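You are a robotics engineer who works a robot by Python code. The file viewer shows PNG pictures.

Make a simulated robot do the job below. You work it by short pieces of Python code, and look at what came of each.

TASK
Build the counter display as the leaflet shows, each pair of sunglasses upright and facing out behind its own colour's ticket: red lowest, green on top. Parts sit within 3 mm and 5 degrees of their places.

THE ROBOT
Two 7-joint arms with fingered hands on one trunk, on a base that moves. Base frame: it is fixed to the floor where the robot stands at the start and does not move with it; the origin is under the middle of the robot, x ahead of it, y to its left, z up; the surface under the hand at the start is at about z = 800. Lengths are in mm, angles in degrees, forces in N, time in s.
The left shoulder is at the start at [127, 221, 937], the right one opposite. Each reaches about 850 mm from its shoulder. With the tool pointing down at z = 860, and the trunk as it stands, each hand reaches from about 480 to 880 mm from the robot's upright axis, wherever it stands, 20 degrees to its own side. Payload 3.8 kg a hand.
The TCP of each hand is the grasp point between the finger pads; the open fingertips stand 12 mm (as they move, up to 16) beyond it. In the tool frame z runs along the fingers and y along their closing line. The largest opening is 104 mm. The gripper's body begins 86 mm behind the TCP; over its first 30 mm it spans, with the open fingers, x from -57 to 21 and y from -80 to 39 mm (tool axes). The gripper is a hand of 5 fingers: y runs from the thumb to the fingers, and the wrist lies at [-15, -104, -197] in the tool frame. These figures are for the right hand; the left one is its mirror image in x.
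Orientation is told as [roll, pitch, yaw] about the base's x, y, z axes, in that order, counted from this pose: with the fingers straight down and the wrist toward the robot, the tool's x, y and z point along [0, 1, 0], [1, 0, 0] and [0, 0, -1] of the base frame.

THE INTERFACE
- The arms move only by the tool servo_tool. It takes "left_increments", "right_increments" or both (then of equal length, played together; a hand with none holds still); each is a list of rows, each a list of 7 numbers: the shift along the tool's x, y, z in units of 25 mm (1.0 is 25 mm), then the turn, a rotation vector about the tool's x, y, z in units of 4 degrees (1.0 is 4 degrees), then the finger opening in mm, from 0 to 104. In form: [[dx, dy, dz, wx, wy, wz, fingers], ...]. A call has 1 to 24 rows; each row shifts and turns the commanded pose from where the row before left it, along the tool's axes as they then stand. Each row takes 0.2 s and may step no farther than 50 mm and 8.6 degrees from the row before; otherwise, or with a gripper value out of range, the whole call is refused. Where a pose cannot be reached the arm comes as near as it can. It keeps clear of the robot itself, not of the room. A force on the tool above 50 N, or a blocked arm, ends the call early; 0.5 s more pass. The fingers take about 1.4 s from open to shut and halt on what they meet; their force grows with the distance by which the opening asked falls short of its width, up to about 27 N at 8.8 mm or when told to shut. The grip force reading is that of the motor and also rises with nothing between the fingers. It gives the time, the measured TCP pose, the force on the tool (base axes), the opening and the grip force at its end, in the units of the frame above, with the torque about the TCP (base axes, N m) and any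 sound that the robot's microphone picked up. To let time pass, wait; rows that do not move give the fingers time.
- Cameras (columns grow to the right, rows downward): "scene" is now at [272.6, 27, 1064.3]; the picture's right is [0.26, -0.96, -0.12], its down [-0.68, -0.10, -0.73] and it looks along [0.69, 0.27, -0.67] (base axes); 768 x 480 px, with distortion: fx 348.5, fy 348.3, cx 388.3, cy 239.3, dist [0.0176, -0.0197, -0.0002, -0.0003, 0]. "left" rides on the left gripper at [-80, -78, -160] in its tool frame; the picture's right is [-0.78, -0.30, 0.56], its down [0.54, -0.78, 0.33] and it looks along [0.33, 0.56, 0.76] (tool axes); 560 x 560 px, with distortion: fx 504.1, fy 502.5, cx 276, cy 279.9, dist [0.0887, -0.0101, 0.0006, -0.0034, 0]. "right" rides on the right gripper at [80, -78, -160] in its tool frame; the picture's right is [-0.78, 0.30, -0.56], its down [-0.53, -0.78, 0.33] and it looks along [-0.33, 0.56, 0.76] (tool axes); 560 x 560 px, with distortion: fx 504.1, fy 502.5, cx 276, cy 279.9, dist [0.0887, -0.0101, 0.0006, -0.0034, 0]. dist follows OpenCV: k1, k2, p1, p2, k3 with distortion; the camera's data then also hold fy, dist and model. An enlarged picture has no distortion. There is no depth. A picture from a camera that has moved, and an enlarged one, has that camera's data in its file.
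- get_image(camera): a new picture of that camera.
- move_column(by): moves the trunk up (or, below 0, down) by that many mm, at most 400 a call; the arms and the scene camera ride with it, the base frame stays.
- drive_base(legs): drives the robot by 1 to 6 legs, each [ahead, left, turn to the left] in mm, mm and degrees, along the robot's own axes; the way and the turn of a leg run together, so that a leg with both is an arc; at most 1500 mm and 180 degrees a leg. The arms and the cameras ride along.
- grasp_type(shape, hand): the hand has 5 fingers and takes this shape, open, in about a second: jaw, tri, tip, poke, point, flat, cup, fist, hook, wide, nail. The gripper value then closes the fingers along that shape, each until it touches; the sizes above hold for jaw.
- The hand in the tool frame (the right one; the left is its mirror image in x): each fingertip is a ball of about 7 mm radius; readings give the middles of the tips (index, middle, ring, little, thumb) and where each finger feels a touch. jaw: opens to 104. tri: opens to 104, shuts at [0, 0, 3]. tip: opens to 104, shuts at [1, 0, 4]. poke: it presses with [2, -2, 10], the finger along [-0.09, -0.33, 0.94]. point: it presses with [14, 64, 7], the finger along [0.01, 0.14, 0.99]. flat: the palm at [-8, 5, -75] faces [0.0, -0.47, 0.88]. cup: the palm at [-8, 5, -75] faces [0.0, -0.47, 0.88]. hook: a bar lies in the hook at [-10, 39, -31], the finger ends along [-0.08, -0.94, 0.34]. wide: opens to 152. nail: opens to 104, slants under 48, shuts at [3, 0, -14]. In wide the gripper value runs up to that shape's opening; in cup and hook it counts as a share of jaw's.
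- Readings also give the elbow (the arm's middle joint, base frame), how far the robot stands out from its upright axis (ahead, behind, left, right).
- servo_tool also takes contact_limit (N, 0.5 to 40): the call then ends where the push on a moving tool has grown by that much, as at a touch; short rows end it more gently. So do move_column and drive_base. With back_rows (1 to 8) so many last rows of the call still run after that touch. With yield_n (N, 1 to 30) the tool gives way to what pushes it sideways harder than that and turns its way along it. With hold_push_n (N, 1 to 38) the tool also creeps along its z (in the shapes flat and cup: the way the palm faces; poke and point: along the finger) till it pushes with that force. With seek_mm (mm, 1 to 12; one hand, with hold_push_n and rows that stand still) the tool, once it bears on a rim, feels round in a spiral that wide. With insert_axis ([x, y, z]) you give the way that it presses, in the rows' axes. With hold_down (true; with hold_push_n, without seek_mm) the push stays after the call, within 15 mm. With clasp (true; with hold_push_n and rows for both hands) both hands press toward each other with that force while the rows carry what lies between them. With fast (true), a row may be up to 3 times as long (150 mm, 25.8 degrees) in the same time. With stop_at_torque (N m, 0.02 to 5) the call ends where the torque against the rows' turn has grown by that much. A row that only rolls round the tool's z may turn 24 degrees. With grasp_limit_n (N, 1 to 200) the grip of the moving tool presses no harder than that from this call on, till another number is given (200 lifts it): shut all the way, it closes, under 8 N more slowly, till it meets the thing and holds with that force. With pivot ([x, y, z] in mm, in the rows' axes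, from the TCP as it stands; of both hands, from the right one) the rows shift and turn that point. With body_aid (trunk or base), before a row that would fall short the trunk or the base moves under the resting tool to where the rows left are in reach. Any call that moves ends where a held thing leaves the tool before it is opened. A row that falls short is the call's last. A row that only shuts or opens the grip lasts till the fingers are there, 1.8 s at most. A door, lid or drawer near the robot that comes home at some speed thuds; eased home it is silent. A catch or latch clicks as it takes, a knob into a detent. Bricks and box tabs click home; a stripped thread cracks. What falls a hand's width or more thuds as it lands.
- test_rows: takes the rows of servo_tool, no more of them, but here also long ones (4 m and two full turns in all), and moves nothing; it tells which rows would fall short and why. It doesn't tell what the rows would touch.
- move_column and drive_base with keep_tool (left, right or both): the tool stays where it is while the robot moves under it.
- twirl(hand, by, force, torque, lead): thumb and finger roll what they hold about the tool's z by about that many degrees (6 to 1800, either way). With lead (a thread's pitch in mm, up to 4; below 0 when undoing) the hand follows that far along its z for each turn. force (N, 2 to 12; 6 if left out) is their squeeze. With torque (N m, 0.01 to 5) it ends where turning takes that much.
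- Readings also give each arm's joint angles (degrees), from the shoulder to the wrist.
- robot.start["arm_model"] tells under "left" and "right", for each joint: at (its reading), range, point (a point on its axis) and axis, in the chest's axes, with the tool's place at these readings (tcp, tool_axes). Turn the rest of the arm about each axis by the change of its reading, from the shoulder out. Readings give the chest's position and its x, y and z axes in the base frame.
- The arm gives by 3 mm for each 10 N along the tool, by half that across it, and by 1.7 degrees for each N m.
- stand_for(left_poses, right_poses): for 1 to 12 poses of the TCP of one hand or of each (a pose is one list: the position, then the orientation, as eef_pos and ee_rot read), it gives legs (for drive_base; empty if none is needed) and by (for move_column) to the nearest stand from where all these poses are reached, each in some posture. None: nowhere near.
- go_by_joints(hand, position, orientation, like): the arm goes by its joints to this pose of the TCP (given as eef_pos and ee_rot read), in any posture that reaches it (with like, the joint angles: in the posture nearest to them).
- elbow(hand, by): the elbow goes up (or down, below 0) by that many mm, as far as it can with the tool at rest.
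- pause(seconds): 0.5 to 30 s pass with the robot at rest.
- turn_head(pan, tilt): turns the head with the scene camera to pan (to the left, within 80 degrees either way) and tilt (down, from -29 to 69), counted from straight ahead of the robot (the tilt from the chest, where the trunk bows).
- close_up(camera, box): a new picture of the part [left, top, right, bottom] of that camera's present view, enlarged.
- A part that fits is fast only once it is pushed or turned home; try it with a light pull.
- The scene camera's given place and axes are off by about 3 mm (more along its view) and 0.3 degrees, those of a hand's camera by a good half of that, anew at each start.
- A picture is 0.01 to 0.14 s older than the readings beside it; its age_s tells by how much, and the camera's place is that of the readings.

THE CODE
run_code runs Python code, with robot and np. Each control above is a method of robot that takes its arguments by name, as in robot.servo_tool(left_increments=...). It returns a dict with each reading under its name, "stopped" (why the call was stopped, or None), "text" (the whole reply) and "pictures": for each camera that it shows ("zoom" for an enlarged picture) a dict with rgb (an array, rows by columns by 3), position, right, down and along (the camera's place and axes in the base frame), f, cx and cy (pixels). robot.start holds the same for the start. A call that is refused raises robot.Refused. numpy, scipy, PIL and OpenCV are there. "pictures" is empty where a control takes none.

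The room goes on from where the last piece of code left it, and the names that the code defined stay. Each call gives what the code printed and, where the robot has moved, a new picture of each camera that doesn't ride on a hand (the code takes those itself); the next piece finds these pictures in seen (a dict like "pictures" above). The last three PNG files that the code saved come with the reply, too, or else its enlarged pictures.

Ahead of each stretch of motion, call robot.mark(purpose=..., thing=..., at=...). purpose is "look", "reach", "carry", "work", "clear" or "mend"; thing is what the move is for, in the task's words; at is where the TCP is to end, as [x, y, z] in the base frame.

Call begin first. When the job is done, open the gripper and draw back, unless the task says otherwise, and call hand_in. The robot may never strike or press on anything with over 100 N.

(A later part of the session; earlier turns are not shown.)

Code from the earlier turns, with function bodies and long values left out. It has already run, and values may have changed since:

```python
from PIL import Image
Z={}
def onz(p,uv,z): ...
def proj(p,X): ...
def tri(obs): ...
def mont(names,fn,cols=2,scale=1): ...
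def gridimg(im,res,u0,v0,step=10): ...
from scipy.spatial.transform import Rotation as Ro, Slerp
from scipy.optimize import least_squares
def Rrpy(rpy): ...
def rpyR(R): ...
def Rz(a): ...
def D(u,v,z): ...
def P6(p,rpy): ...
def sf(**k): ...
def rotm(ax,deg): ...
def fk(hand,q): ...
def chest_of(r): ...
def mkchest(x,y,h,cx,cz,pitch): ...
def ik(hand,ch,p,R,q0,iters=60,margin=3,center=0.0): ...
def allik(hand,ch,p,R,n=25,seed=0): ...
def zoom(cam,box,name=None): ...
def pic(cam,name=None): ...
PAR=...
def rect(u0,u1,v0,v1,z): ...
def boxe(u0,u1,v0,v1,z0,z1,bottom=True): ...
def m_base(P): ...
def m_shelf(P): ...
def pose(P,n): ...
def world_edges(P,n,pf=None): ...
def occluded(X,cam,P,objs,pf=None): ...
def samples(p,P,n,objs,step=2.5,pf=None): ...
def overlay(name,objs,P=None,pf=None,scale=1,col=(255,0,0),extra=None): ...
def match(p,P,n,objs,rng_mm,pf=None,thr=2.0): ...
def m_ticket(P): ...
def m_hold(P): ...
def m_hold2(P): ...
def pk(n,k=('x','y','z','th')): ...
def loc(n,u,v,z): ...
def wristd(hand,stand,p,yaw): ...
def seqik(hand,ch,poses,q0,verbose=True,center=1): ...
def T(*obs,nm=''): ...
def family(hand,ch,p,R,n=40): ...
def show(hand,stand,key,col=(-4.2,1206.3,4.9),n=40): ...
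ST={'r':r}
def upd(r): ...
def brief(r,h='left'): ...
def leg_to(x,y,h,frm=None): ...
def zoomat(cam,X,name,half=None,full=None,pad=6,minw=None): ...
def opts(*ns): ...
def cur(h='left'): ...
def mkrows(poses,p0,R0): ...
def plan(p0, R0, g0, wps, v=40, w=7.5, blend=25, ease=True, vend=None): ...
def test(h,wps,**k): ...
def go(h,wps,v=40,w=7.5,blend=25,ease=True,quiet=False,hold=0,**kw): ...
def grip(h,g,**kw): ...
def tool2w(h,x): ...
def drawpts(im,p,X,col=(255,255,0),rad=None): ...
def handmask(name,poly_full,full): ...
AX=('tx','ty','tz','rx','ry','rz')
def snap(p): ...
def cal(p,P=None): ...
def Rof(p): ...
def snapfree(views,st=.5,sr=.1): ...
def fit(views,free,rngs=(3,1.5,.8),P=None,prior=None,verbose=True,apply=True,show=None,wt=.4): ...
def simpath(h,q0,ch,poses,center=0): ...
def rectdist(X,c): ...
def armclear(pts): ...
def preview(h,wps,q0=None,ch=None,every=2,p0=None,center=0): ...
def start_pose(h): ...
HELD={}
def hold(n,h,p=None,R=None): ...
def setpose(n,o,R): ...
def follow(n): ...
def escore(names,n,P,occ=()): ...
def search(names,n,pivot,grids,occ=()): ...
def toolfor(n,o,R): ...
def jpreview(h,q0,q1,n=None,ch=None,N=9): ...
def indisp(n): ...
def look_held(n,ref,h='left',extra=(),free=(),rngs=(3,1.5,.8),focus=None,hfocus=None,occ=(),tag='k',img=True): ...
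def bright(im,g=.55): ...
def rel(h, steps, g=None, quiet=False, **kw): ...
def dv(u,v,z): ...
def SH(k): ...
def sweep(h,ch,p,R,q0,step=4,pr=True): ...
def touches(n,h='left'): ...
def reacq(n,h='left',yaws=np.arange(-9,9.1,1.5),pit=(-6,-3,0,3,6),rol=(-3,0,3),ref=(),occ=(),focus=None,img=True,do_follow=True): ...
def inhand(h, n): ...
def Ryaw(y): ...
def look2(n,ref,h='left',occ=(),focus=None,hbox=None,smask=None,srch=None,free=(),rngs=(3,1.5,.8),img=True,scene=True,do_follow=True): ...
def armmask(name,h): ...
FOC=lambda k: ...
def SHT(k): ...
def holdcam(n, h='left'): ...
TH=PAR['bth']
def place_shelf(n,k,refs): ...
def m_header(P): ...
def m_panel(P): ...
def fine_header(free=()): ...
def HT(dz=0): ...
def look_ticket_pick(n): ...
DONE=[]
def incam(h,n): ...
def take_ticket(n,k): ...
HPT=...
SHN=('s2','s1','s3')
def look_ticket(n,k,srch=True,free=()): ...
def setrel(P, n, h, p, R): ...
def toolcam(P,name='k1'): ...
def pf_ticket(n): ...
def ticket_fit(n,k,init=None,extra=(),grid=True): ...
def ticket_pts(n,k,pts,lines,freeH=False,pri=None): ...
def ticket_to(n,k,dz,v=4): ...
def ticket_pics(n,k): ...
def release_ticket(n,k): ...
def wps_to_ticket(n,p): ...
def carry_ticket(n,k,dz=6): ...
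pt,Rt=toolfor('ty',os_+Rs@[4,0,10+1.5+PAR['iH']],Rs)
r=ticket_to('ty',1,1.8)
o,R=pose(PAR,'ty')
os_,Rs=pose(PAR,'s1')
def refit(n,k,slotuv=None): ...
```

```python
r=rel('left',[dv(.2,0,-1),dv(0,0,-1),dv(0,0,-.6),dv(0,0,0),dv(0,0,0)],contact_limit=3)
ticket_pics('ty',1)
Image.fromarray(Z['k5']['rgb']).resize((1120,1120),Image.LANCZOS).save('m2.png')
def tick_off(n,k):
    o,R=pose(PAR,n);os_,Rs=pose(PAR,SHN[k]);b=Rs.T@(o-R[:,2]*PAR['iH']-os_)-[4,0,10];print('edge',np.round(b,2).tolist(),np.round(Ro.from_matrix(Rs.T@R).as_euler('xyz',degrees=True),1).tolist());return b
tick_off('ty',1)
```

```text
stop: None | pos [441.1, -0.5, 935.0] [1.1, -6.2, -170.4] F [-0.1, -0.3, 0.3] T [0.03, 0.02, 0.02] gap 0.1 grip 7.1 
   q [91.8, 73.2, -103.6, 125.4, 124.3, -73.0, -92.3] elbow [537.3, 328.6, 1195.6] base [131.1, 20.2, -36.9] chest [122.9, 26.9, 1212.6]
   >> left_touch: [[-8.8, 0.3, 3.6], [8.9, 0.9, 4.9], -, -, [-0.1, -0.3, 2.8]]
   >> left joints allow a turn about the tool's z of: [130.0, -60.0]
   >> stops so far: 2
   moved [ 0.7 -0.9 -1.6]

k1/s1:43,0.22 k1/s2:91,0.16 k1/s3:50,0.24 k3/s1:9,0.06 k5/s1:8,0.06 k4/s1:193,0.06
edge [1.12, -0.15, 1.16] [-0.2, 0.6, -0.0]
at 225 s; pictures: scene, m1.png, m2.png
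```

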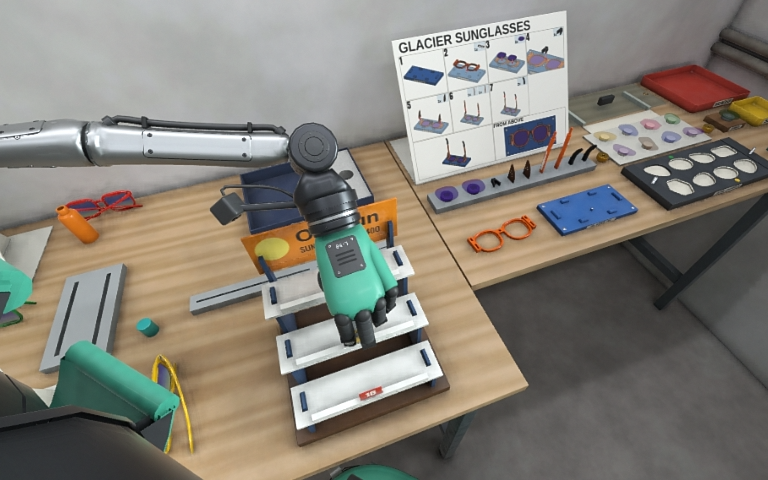

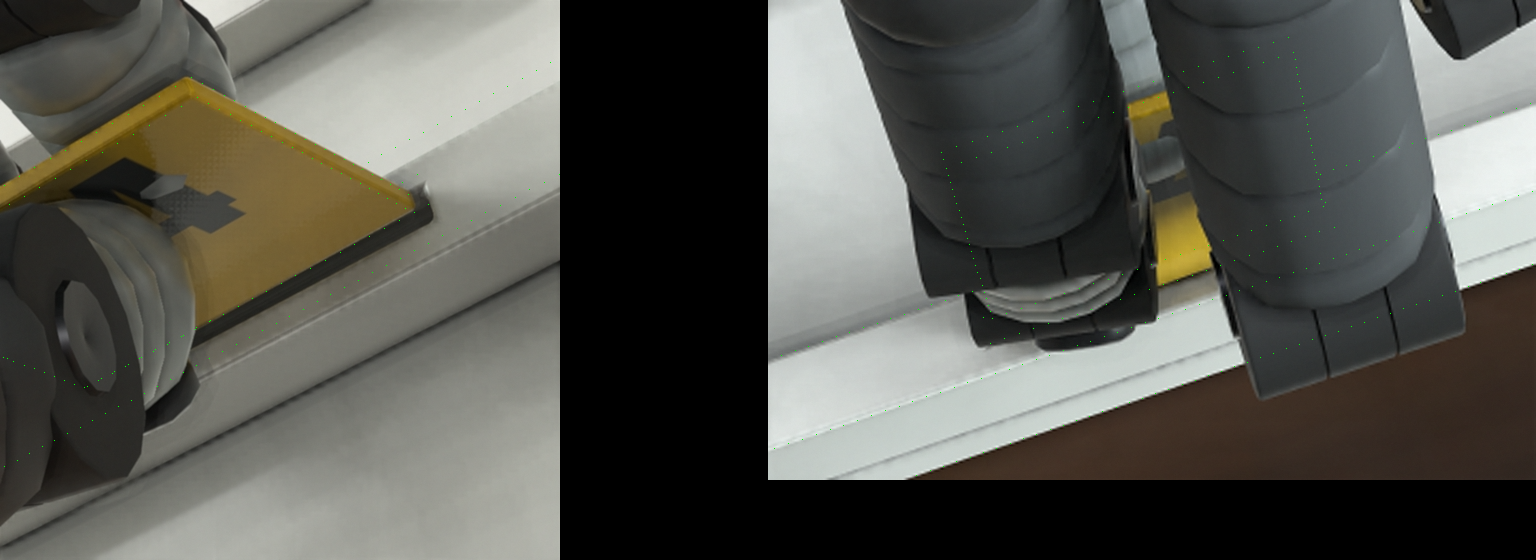

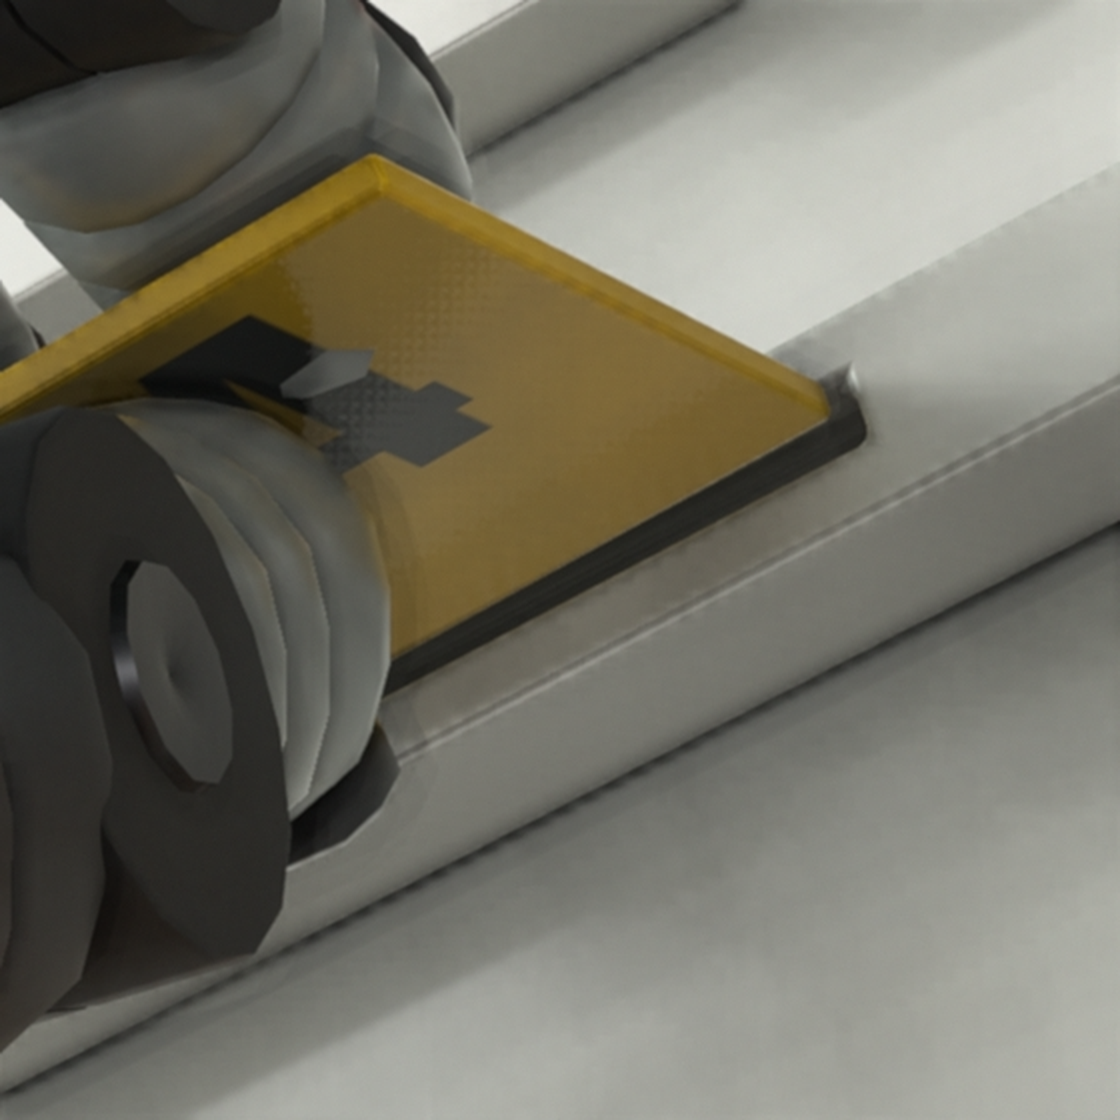

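```python
r=rel('left',[dv(0,.6,-.2),dv(0,.3,-.8),dv(0,0,-1.3),dv(0,0,-1.5),dv(0,0,-1.5),dv(0,0,-1.4),dv(0,0,-1.2),dv(0,0,-1),dv(0,0,-.8),dv(0,0,0)],contact_limit=4)
ticket_pics('ty',1);tick_off('ty',1)
Image.fromarray(Z['k5']['rgb']).resize((1120,1120),Image.LANCZOS).save('m2.png')
```

```text
stop: stopped in row 5 (left hand): the force on the tool changed by as much as was asked; the commanded pose now lies on the row's line, as far along as the tool got | pos [441.4, -0.4, 934.7] [1.1, -6.2, -170.4] F [0.1, 0.2, 2.9] T [0.0, 0.0, 0.0] gap 0.1 grip 7.4 
   q [91.6, 73.2, -103.5, 125.4, 124.3, -73.0, -92.3] elbow [537.3, 328.6, 1195.6] base [131.2, 20.2, -36.9] chest [122.9, 26.9, 1212.5]
   >> left_touch: [[-9.5, -0.9, 4.8], [8.3, 0.6, 3.5], -, -, [-0.1, -0.6, 3.3]]
   >> left joints allow a turn about the tool's z of: [130.0, -60.0]
   >> stops so far: 2
   >> stopped in row 5 (left hand): the force on the tool changed by as much as was asked; the commanded pose now lies on the row's line, as far along as the tool got
   moved [ 0.3  0.1 -0.3]

k1/s1:41,0.22 k1/s2:95,0.16 k1/s3:49,0.14 k3/s1:10,0.07 k5/s1:7,0.05 k4/s1:193,0.05
edge [1.48, -0.12, 0.87] [-0.2, 0.6, -0.1]
at 227 s; pictures: scene, m1.png, m2.png
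```

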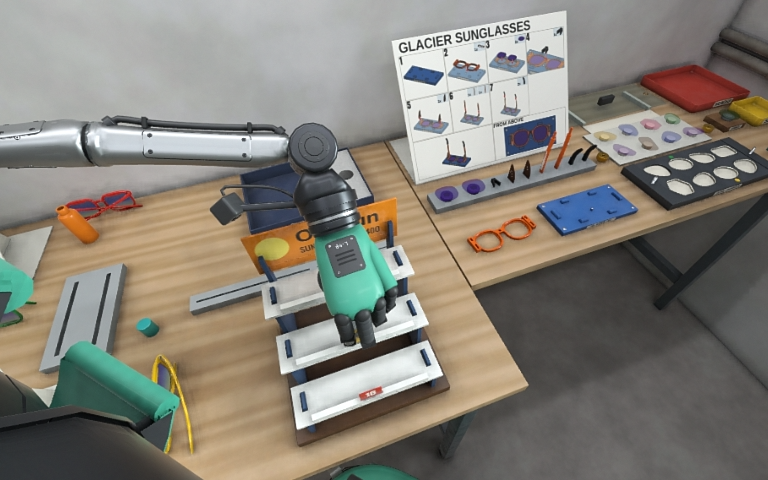

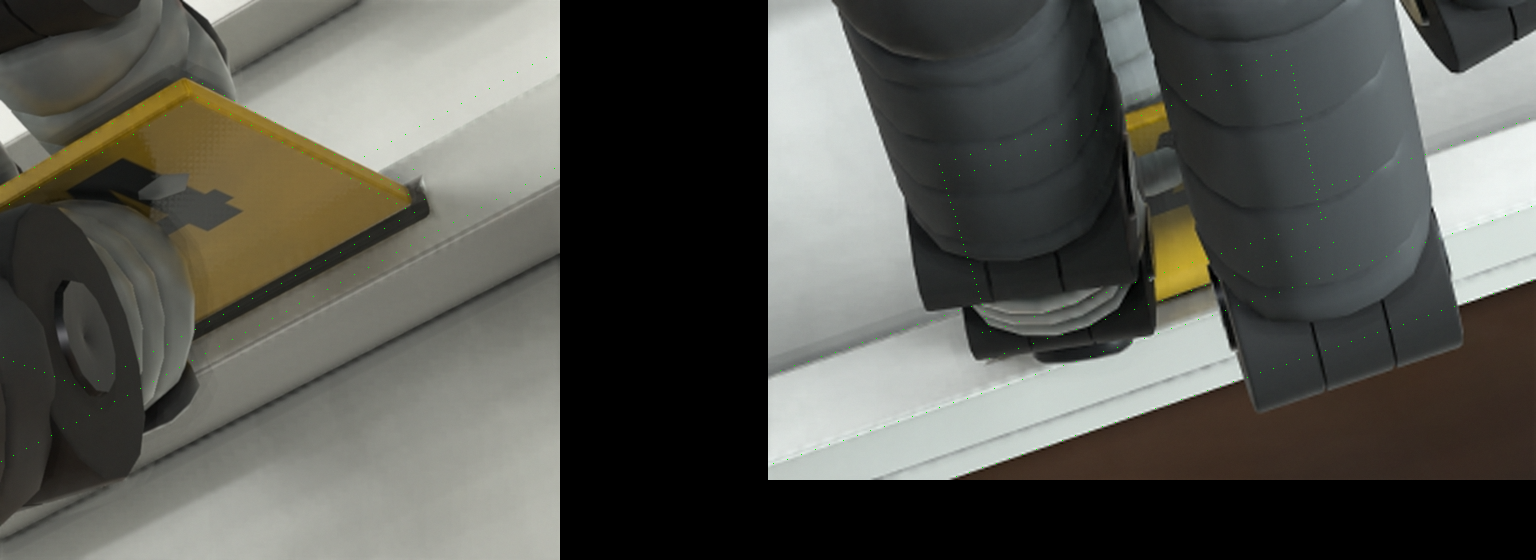

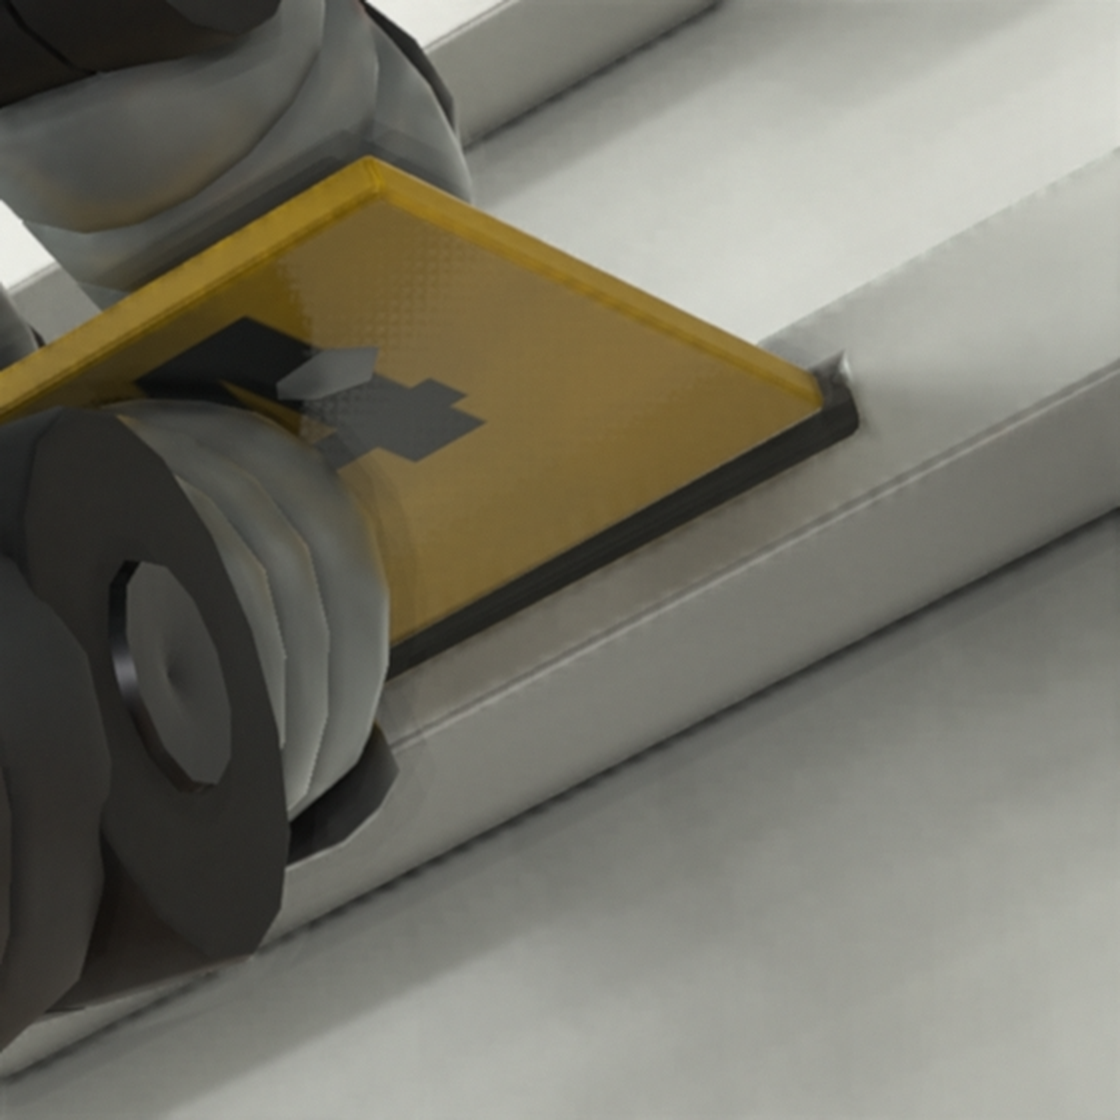

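```python
r=rel('left',[dv(.2,.2,.8),dv(.6,.6,0),dv(0,0,0),dv(0,0,0)])
def quick():
    zoom('left',[280,340,380,440],'k5');Image.fromarray(Z['k5']['rgb']).resize((1120,1120),Image.LANCZOS).save('m2.png')
ticket_pics('ty',1);quick()
```

```text
stop: None | pos [441.9, 0.7, 934.7] [1.1, -6.2, -170.4] F [0.5, -0.4, -0.4] T [-0.02, 0.01, -0.02] gap 0.1 grip 6.9 
   q [91.6, 73.5, -103.4, 125.4, 124.3, -73.2, -92.4] elbow [538.4, 328.3, 1199.0] base [131.1, 20.2, -36.9] chest [123.0, 26.9, 1212.6]
   >> left_touch: [[-9.4, 0.9, 4.0], [9.1, 1.3, 4.1], -, -, [0.4, -1.6, 3.6]]
   >> left joints allow a turn about the tool's z of: [130.0, -60.0]
   >> stops so far: 2
   moved [0.6 1.  0. ]

k1/s1:60,0.25 k1/s2:96,0.22 k1/s3:35,0.83 k3/s1:19,0.24 k5/s1:13,0.23 k4/s1:192,0.05
at 228 s; pictures: scene, m1.png, m2.png
```

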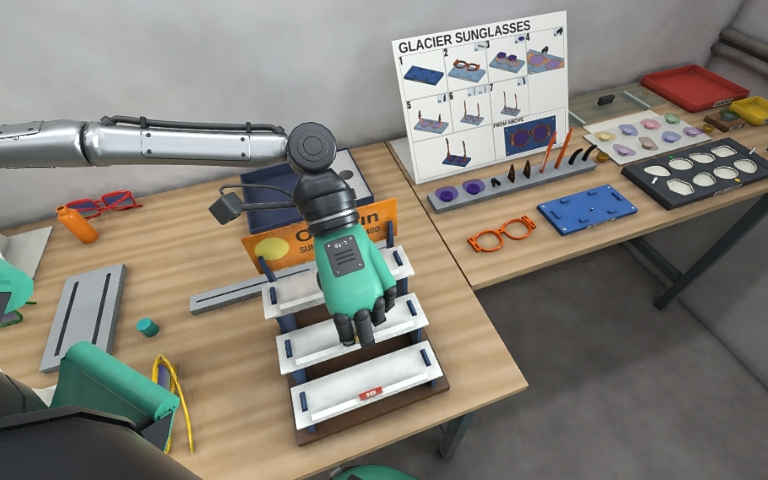

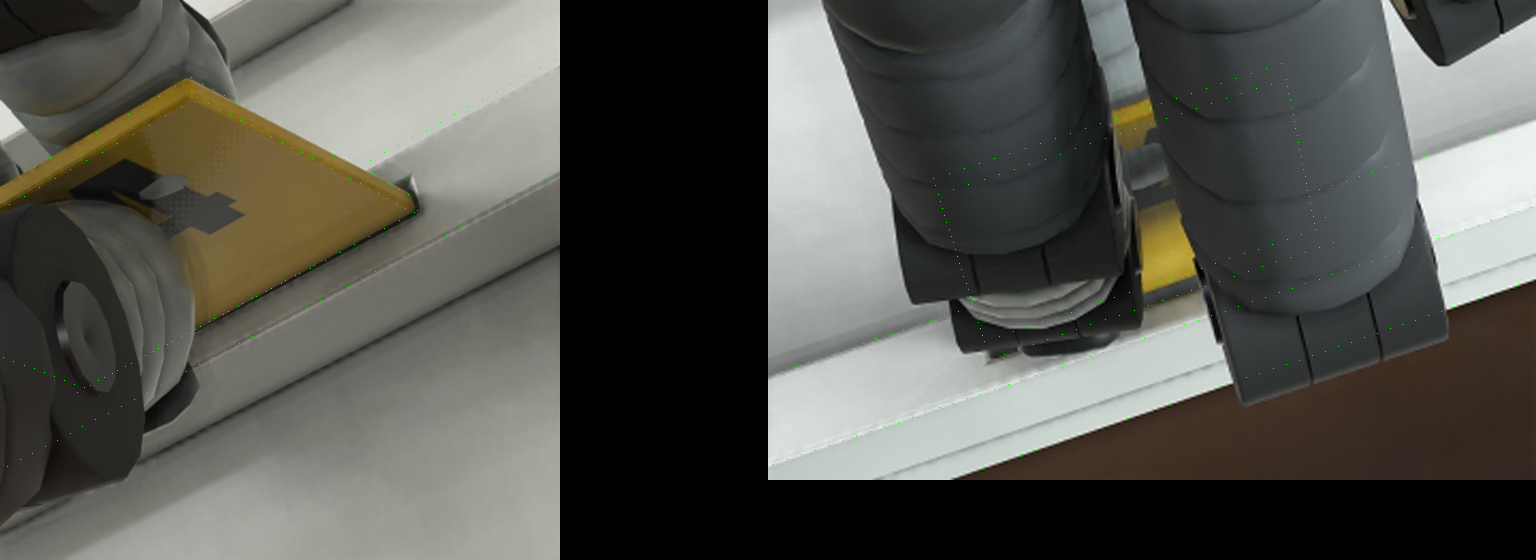

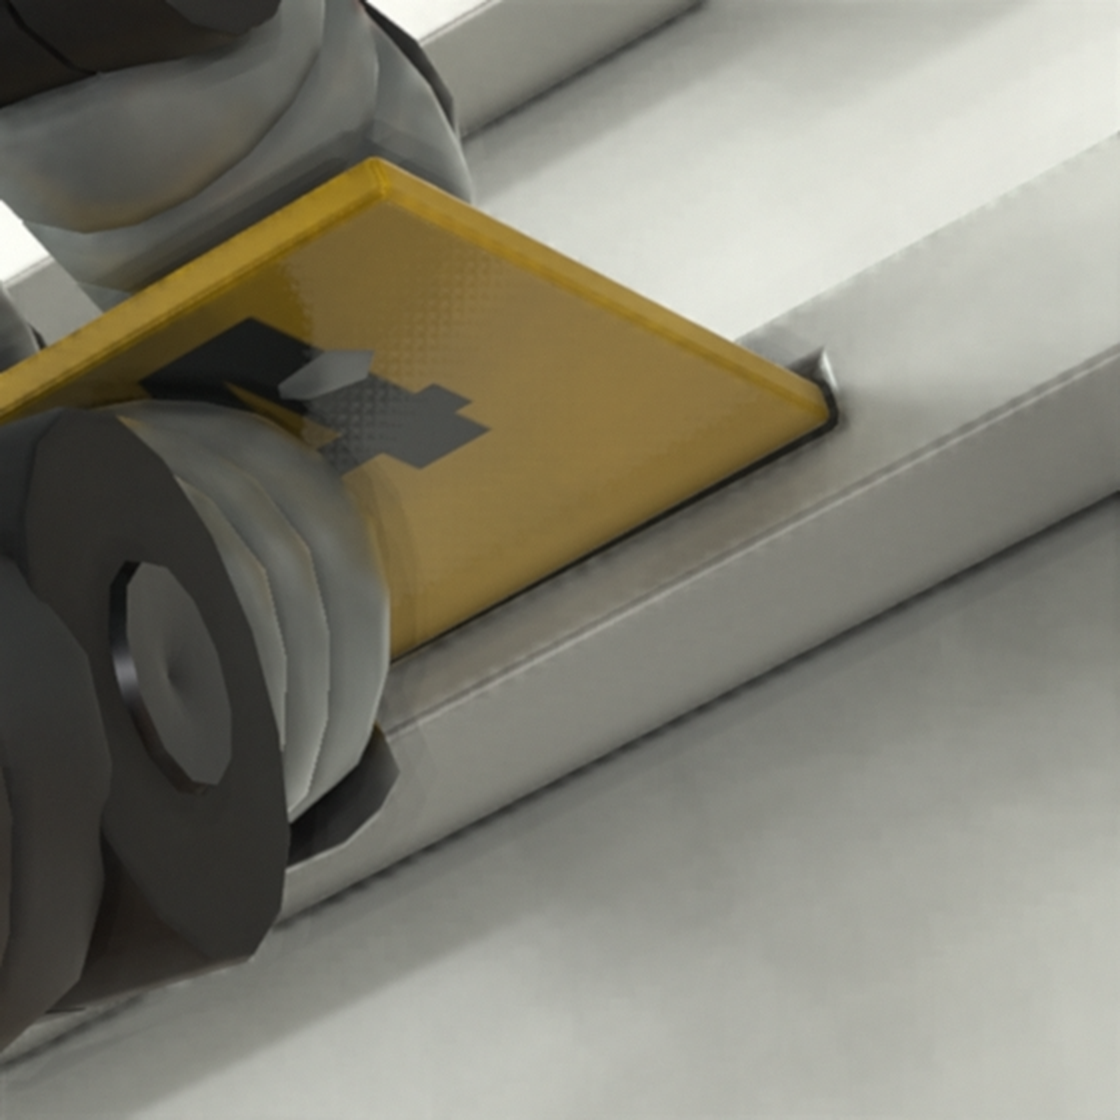

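```python
r=rel('left',[dv(-.1,0,-.6),dv(-.2,0,-1),dv(0,0,-1.3),dv(0,0,-1.5),dv(0,0,-1.5),dv(0,0,-1.4),dv(0,0,-1.2),dv(0,0,-1),dv(0,0,-.6),dv(0,0,0)],contact_limit=4)
ticket_pics('ty',1);tick_off('ty',1);quick()
```

```text
stop: None | pos [440.8, -0.2, 924.4] [1.1, -6.2, -170.4] F [-0.2, 0.3, 1.4] T [-0.01, -0.01, 0.03] gap 0.1 grip 7.3 
   q [90.4, 73.1, -103.8, 124.9, 123.4, -72.3, -93.2] elbow [541.3, 326.9, 1192.4] base [131.1, 20.2, -36.9] chest [122.8, 26.9, 1212.6]
   >> left_touch: [[-9.0, 0.6, 3.8], [9.4, 1.2, 3.9], -, -, [-0.5, -0.5, 2.9]]
   >> left joints allow a turn about the tool's z of: [130.0, -60.0]
   >> stops so far: 2
   moved [ -1.2  -0.8 -10.3]

k1/s1:47,0.21 k1/s2:87,0.16 k1/s3:55,0.31 k3/s1:6,0.25 k5/s1:6,0.45 k4/s1:189,0.06
edge [1.99, 0.76, -7.81] [-0.2, 0.6, -0.1]
at 230 s; pictures: scene, m1.png, m2.png
```

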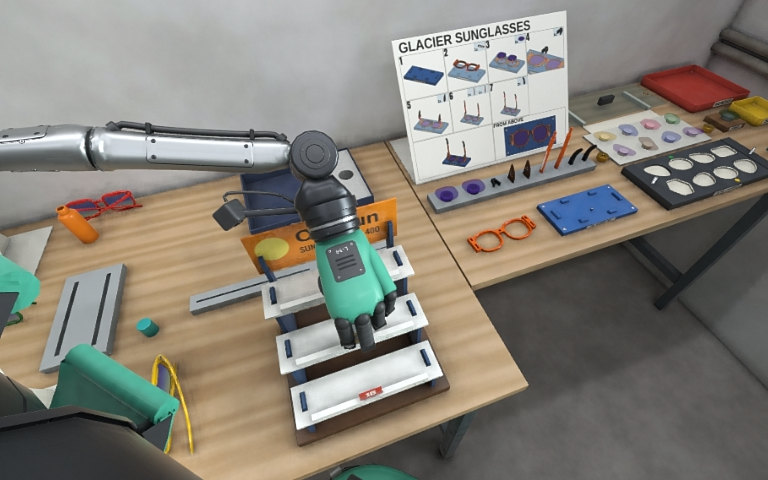

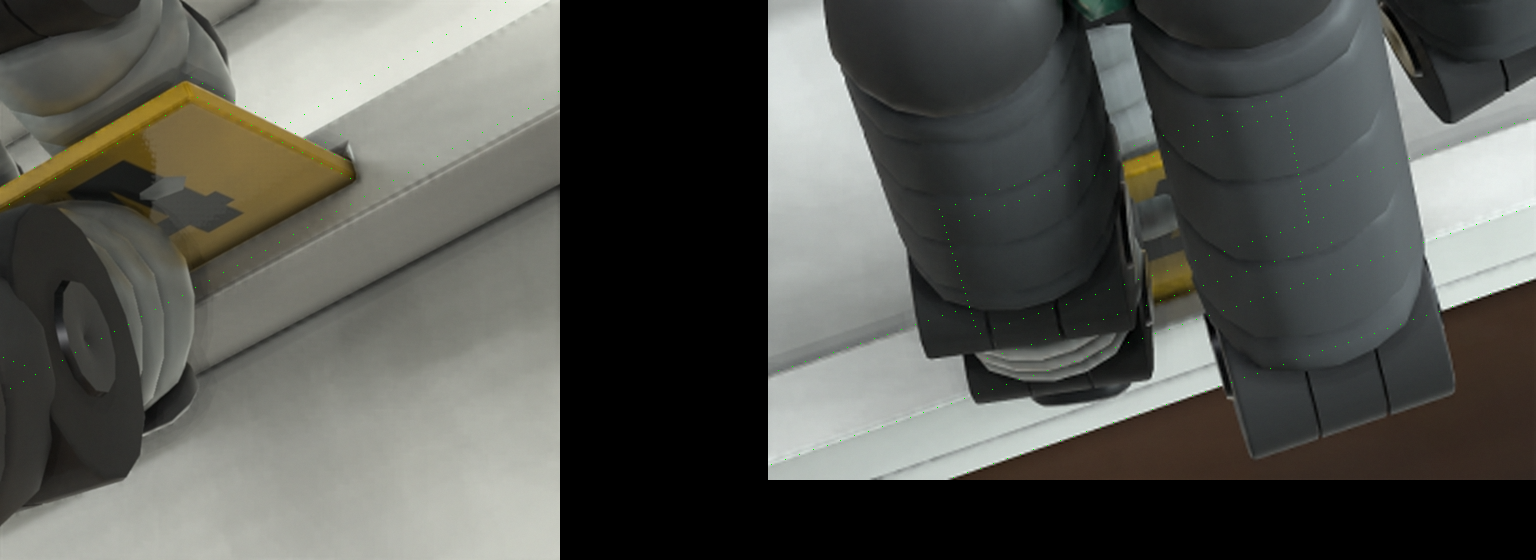

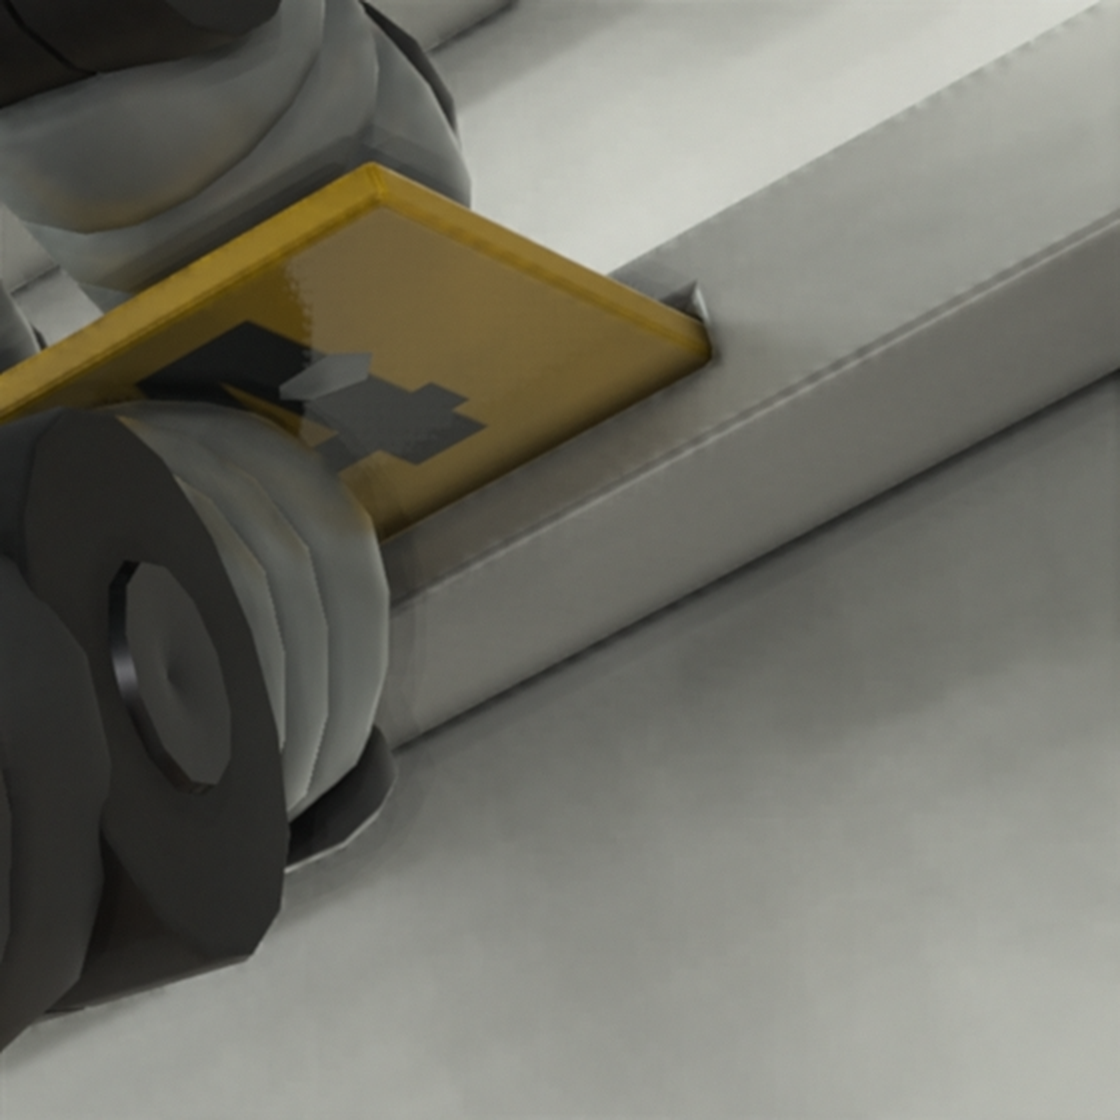

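```python
os_,Rs=pose(PAR,'s1');setpose('ty',os_+Rs@[4,0,2+PAR['iH']],Rs);HELD.pop('ty',None)
(DONE.add if isinstance(DONE,set) else DONE.append)('ty')
w=wps_to_ticket('tg',cur()[0]+[0,0,22]);print([x[0] for x in w])
q=preview('left',w,every=100)
release_ticket('ty',1)
robot.mark(purpose='reach',thing='green ticket',at=[float(x) for x in loc('tg',0,0,-3.5)])
r=go('left',wps_to_ticket('tg',cur()[0]),v=42,hold=2,blend=25)
look_ticket_pick('tg')
S=pic('scene');zoomat('scene',[loc('s1',4,0,18)],'k6',full=S,minw=128);Image.fromarray(overlay('k6',['ty','s1'],col=(0,255,0))).save('m2.png')
```

```text
[array([434.9,  -1. , 971.4]), array([ 430.9,   -1.5, 1020. ]), array([ 509.3,   -7.3, 1090. ]), array([ 646. ,  -15.8, 1085. ]), array([ 658.9,  -14.1, 1000. ]), array([655.9, -14.5, 854.1])]
[436.  -0. 963.] [  95.   73. -101.  128.  126.  -76.  -89.] e0 elb [ 541.  327. 1204.] [153. 153. 206. 153.]
[656. -14. 854.] [  83.   49. -101.   66.  127.  -91. -125.] e0 elb [ 574.  218. 1160.] [197. 201. 278. 201.]
stop: None | pos [440.2, 0.5, 947.0] [1.2, -6.2, -170.4] F [0.9, -0.1, 0.4] T [0.0, -0.01, 0.0] gap 14.2 grip 0.1 
   q [92.0, 74.2, -101.8, 126.5, 125.1, -74.4, -91.2] elbow [535.9, 333.5, 1200.2] base [131.1, 20.2, -36.9] chest [122.9, 27.0, 1212.6]
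   >> left joints allow a turn about the tool's z of: [130.0, -50.0]
   >> stops so far: 2
stop: None | pos [654.8, -13.9, 854.4] [0.0, -4.4, -172.4] F [0.1, 0.6, 0.0] T [-0.02, -0.01, 0.03] gap 14.3 grip 0.0 
   q [82.1, 49.7, -100.2, 66.4, 126.1, -91.0, -124.6] elbow [576.0, 220.2, 1159.8] base [131.1, 20.2, -36.9] chest [123.0, 26.4, 1214.8]
   >> left joints allow a turn about the tool's z of: [60.0, -100.0]
   >> stops so far: 2
   off [-1.1  0.6  0.3]

k1/tg:34,0.26 k1/b:49,0.07 k1/A:20,0.58 k1/B:4,0.74 k3/tg:30,0.05 k4/b:118,0.63 k4/A:153,0.25 k4/B:143,0.25 k4/s1:233,0.20 k4/s2:228,0.20 k4/s3:227,0.16
in hand [-0.13, -3.28, 18.51] [0.04, -4.17, 179.64]
at 236 s; pictures: scene, m1.png, m2.png
```

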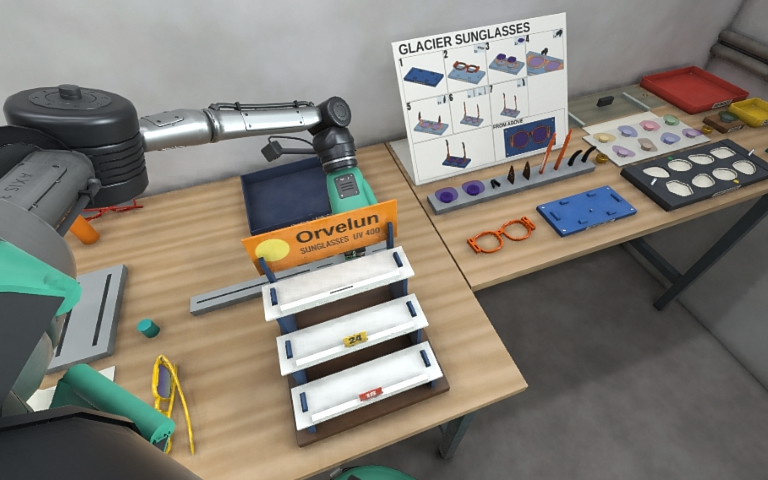

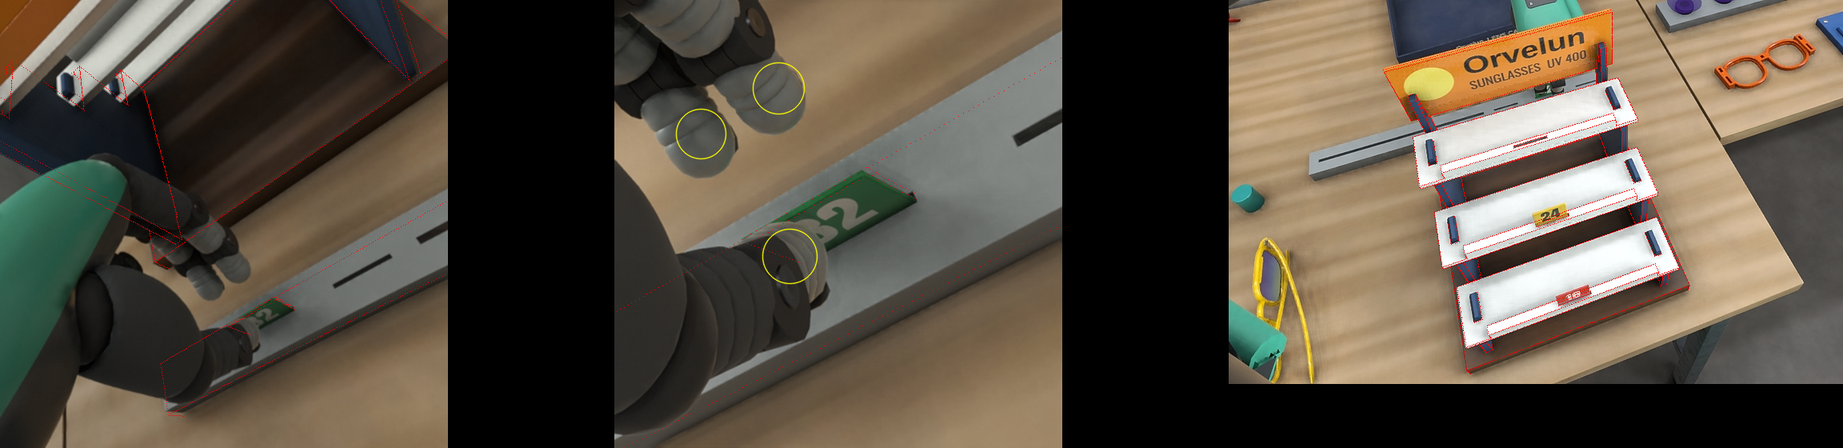

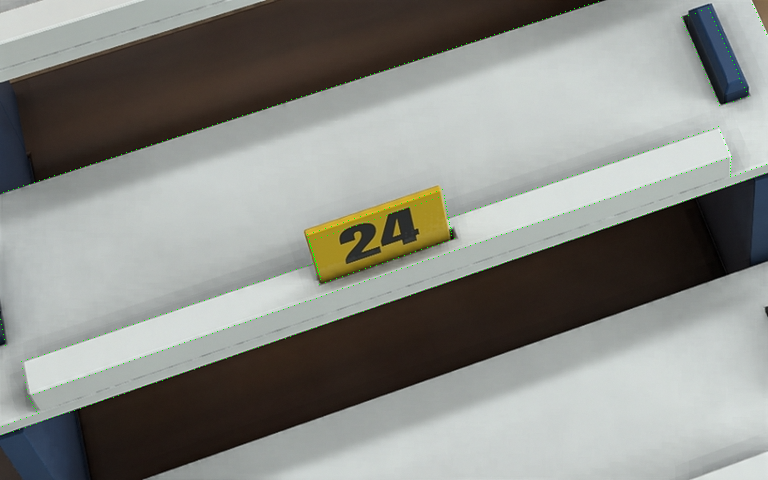

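```python
take_ticket('tg',2)
Image.fromarray(Z['k1']['rgb']).save('m2.png')
```

```text
shift [  1.6   0.1 -22. ]
stop: None | pos [656.4, -13.5, 834.1] [-0.1, -4.4, -172.4] F [-2.0, 0.1, -0.3] T [-0.01, 0.04, 0.05] gap 0.1 grip 7.3 
   q [79.6, 47.8, -99.9, 62.9, 125.6, -90.2, -126.8] elbow [572.7, 211.5, 1148.3] base [131.1, 20.2, -36.9] chest [122.5, 26.5, 1214.8]
   >> left_touch: [[-8.1, -0.9, 4.0], [8.2, -0.9, 3.8], -, -, [-0.6, -2.6, 2.8]]
   >> left joints allow a turn about the tool's z of: [60.0, -90.0]
   >> stops so far: 2
[[-7.9, 3.8, 4.1], [8.6, 5.1, 3.6], [25.5, -7.1, -58.5], [35.9, -8.1, -63.7], [-1.0, -7.5, 3.1]]
stop: None | pos [658.2, -12.7, 862.7] [0.0, -4.3, -172.4] F [-1.0, -0.2, 0.0] T [0.03, -0.02, 0.01] gap 0.1 grip 6.5 
   q [82.0, 50.2, -98.4, 66.6, 125.3, -92.4, -123.9] elbow [573.4, 218.9, 1162.9] base [131.2, 20.2, -36.9] chest [122.9, 26.6, 1214.8]
   >> left_touch: [[-7.4, -2.3, 4.8], [9.3, -0.9, 4.2], -, -, [-0.3, -3.1, 2.8]]
   >> left joints allow a turn about the tool's z of: [70.0, -100.0]
   >> stops so far: 2
at 240 s; pictures: scene, m1.png, m2.png
```

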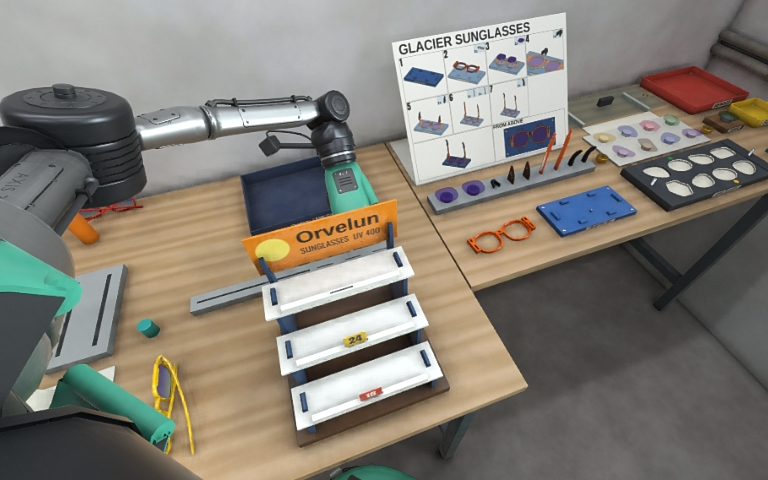

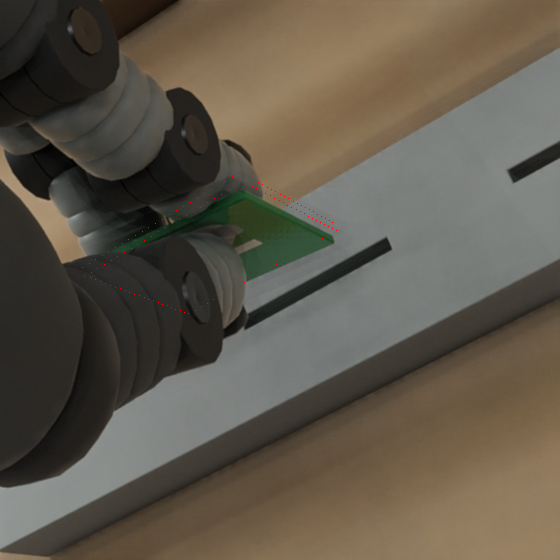

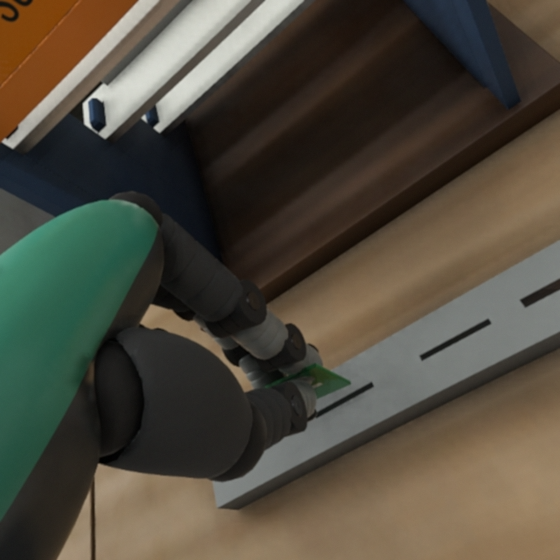

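```python
F=pic('left','k1');handmask('k1',HPT,F);quick()
```

```text
at 240 s; pictures: m2.png
```

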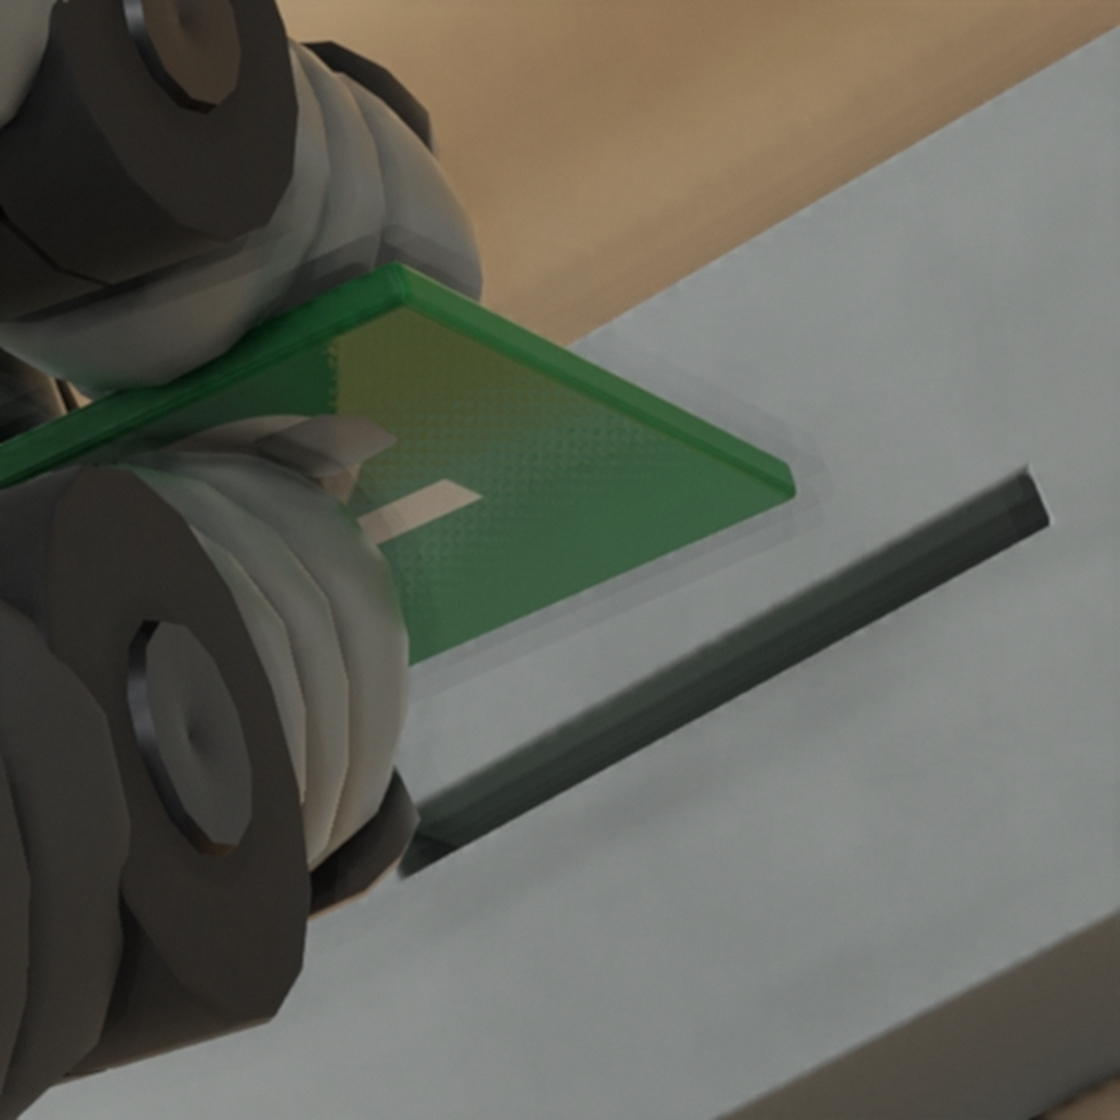

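```python
GP=[('k5',(1,1,0),(203,152)),('k5',(-1,1,0),(198,131)),('k5',(1,1,1),(398,247)),('k5',(-1,1,1),(394,232))];GL=[('k5',(1,1,0),(1,-1,0),(2,244)),('k5',(1,1,1),(1,-1,1),(206,331))]
b,e=ticket_pts('tg',2,GP,GL,pri=dict(wx=(0,2),wy=(-2.5,1),wd=(4.8,1.5),wro=(0,4),wpi=(-4,10),wth=(0,10),iH=(28.5,1.5)))
os_,Rs=pose(PAR,'s3');pt,Rt=toolfor('tg',os_+Rs@[4,0,10+5+PAR['iH']],Rs);print(Rz(-TH)@(pt-D(0,0,0)),pt,rpyR(Rt))
env=[(0,-27,-18),(0,-45,-45),(0,-47,-57),(0,-47,-70),(0,-47,-90),(0,-80,-120),(25,-47,-60),(-20,-47,-60)]
for x in env:
    w=pt-[0,0,13]+Rt@np.array(x,float);print(x,(Rz(-TH)@(w-D(0,0,0)))[:2],w[2])
print(Rz(-TH)@(pose(PAR,'H')[0]-D(0,0,0)),pose(PAR,'H')[0])
```

```text
wx=1.50(0.45) wy=-2.47(0.58) wd=4.98(1.18) wro=-0.75(0.30) wpi=-2.51(0.28) wth=-6.07(0.47) [ 0.1 -0.  -0.1  0.1  0.5  1.1 -0.5 -1.2 -0.1  0.1  0.8  0.   0.1 -0.2  0.1 -0.6]
lower edge from slot mouth [159.8, -43.34, -119.92] angles [-1.4, 1.5, -5.7]
[ 24.2   1.5 987.9] [493.5   8.6 987.9] [  -1.3   -2.6 -166.6]
(0, -27, -18) [51.9  4. ] 991.6097892856296
(0, -45, -45) [71.   5.4] 1017.7572155575176
(0, -47, -57) [73.6  5.4] 1029.650938134199
(0, -47, -70) [74.2  5.1] 1042.6342591210778
(0, -47, -90) [75.2  4.8] 1062.608599100891
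(0, -80, -120) [109.4   7.7] 1091.070565785701
(25, -47, -60) [ 76.3 -19.5] 1032.0883527211913
(-20, -47, -60) [71.7 25.2] 1033.0940782591547
[  85.6   -0.2 1028.9] [ 554.6   14.8 1028.9]
at 240 s; pictures: none, as the robot has not moved
```

```python
p,R=cur();tgt=pt
wps=[(np.r_[p[:2],1000]+dv(3,0,0),R,0),(np.r_[p[:2],1088]+dv(-10,0,0),R,0),(D(70,0,1098)*[1,0,1]+[0,(p[1]+tgt[1])/2,0],Rt,0),(np.r_[tgt[:2],0]+dv(-10,0,1075),Rt,0),(tgt+dv(-8,0,30),Rt,0),(tgt+dv(-1,0,0),Rt,0)]
q=preview('left',wps,every=100)
r=go('left',wps,v=42,hold=2,blend=25)
ticket_pics('tg',2);tick_off('tg',2);quick();Image.fromarray(overlay('k1',['tg','s1','s2','s3','H'],col=(255,0,0))).save('m3.png')
```

```text
[660. -13. 900.] [  86.   52.  -97.   70.  126.  -95. -121.] e0 elb [ 574.  231. 1177.] [196. 199. 278. 199.]
[492.   8. 988.] [ 96.  75. -97. 120. 127. -83. -88.] e0 elb [ 536.  336. 1210.] [155. 155. 211. 155.]
stop: None | pos [491.4, 7.9, 989.3] [-1.5, -2.7, -166.6] F [0.1, -0.1, 0.0] T [0.03, -0.02, 0.02] gap 0.1 grip 7.0 
   q [98.4, 74.8, -99.0, 120.5, 128.0, -83.3, -87.8] elbow [536.6, 335.6, 1209.1] base [131.1, 20.2, -36.9] chest [122.2, 25.8, 1213.7]
   >> left_touch: [[-7.7, -2.7, 4.2], [8.7, -0.7, 4.1], -, -, [-0.3, -3.5, 3.5]]
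   >> left joints allow a turn about the tool's z of: [120.0, -70.0]
   >> stops so far: 2
   off [-1.1 -0.6  1.4]

k1/s3:99,0.27 k1/s2:99,0.24 k1/s1:89,0.84 k3/s3:30,0.09 k5/s3:23,0.07 k4/s3:203,0.08
edge [-2.06, -0.04, 5.72] [0.3, 0.1, 0.1]
at 243 s; pictures: scene, m1.png, m2.png, m3.png
```

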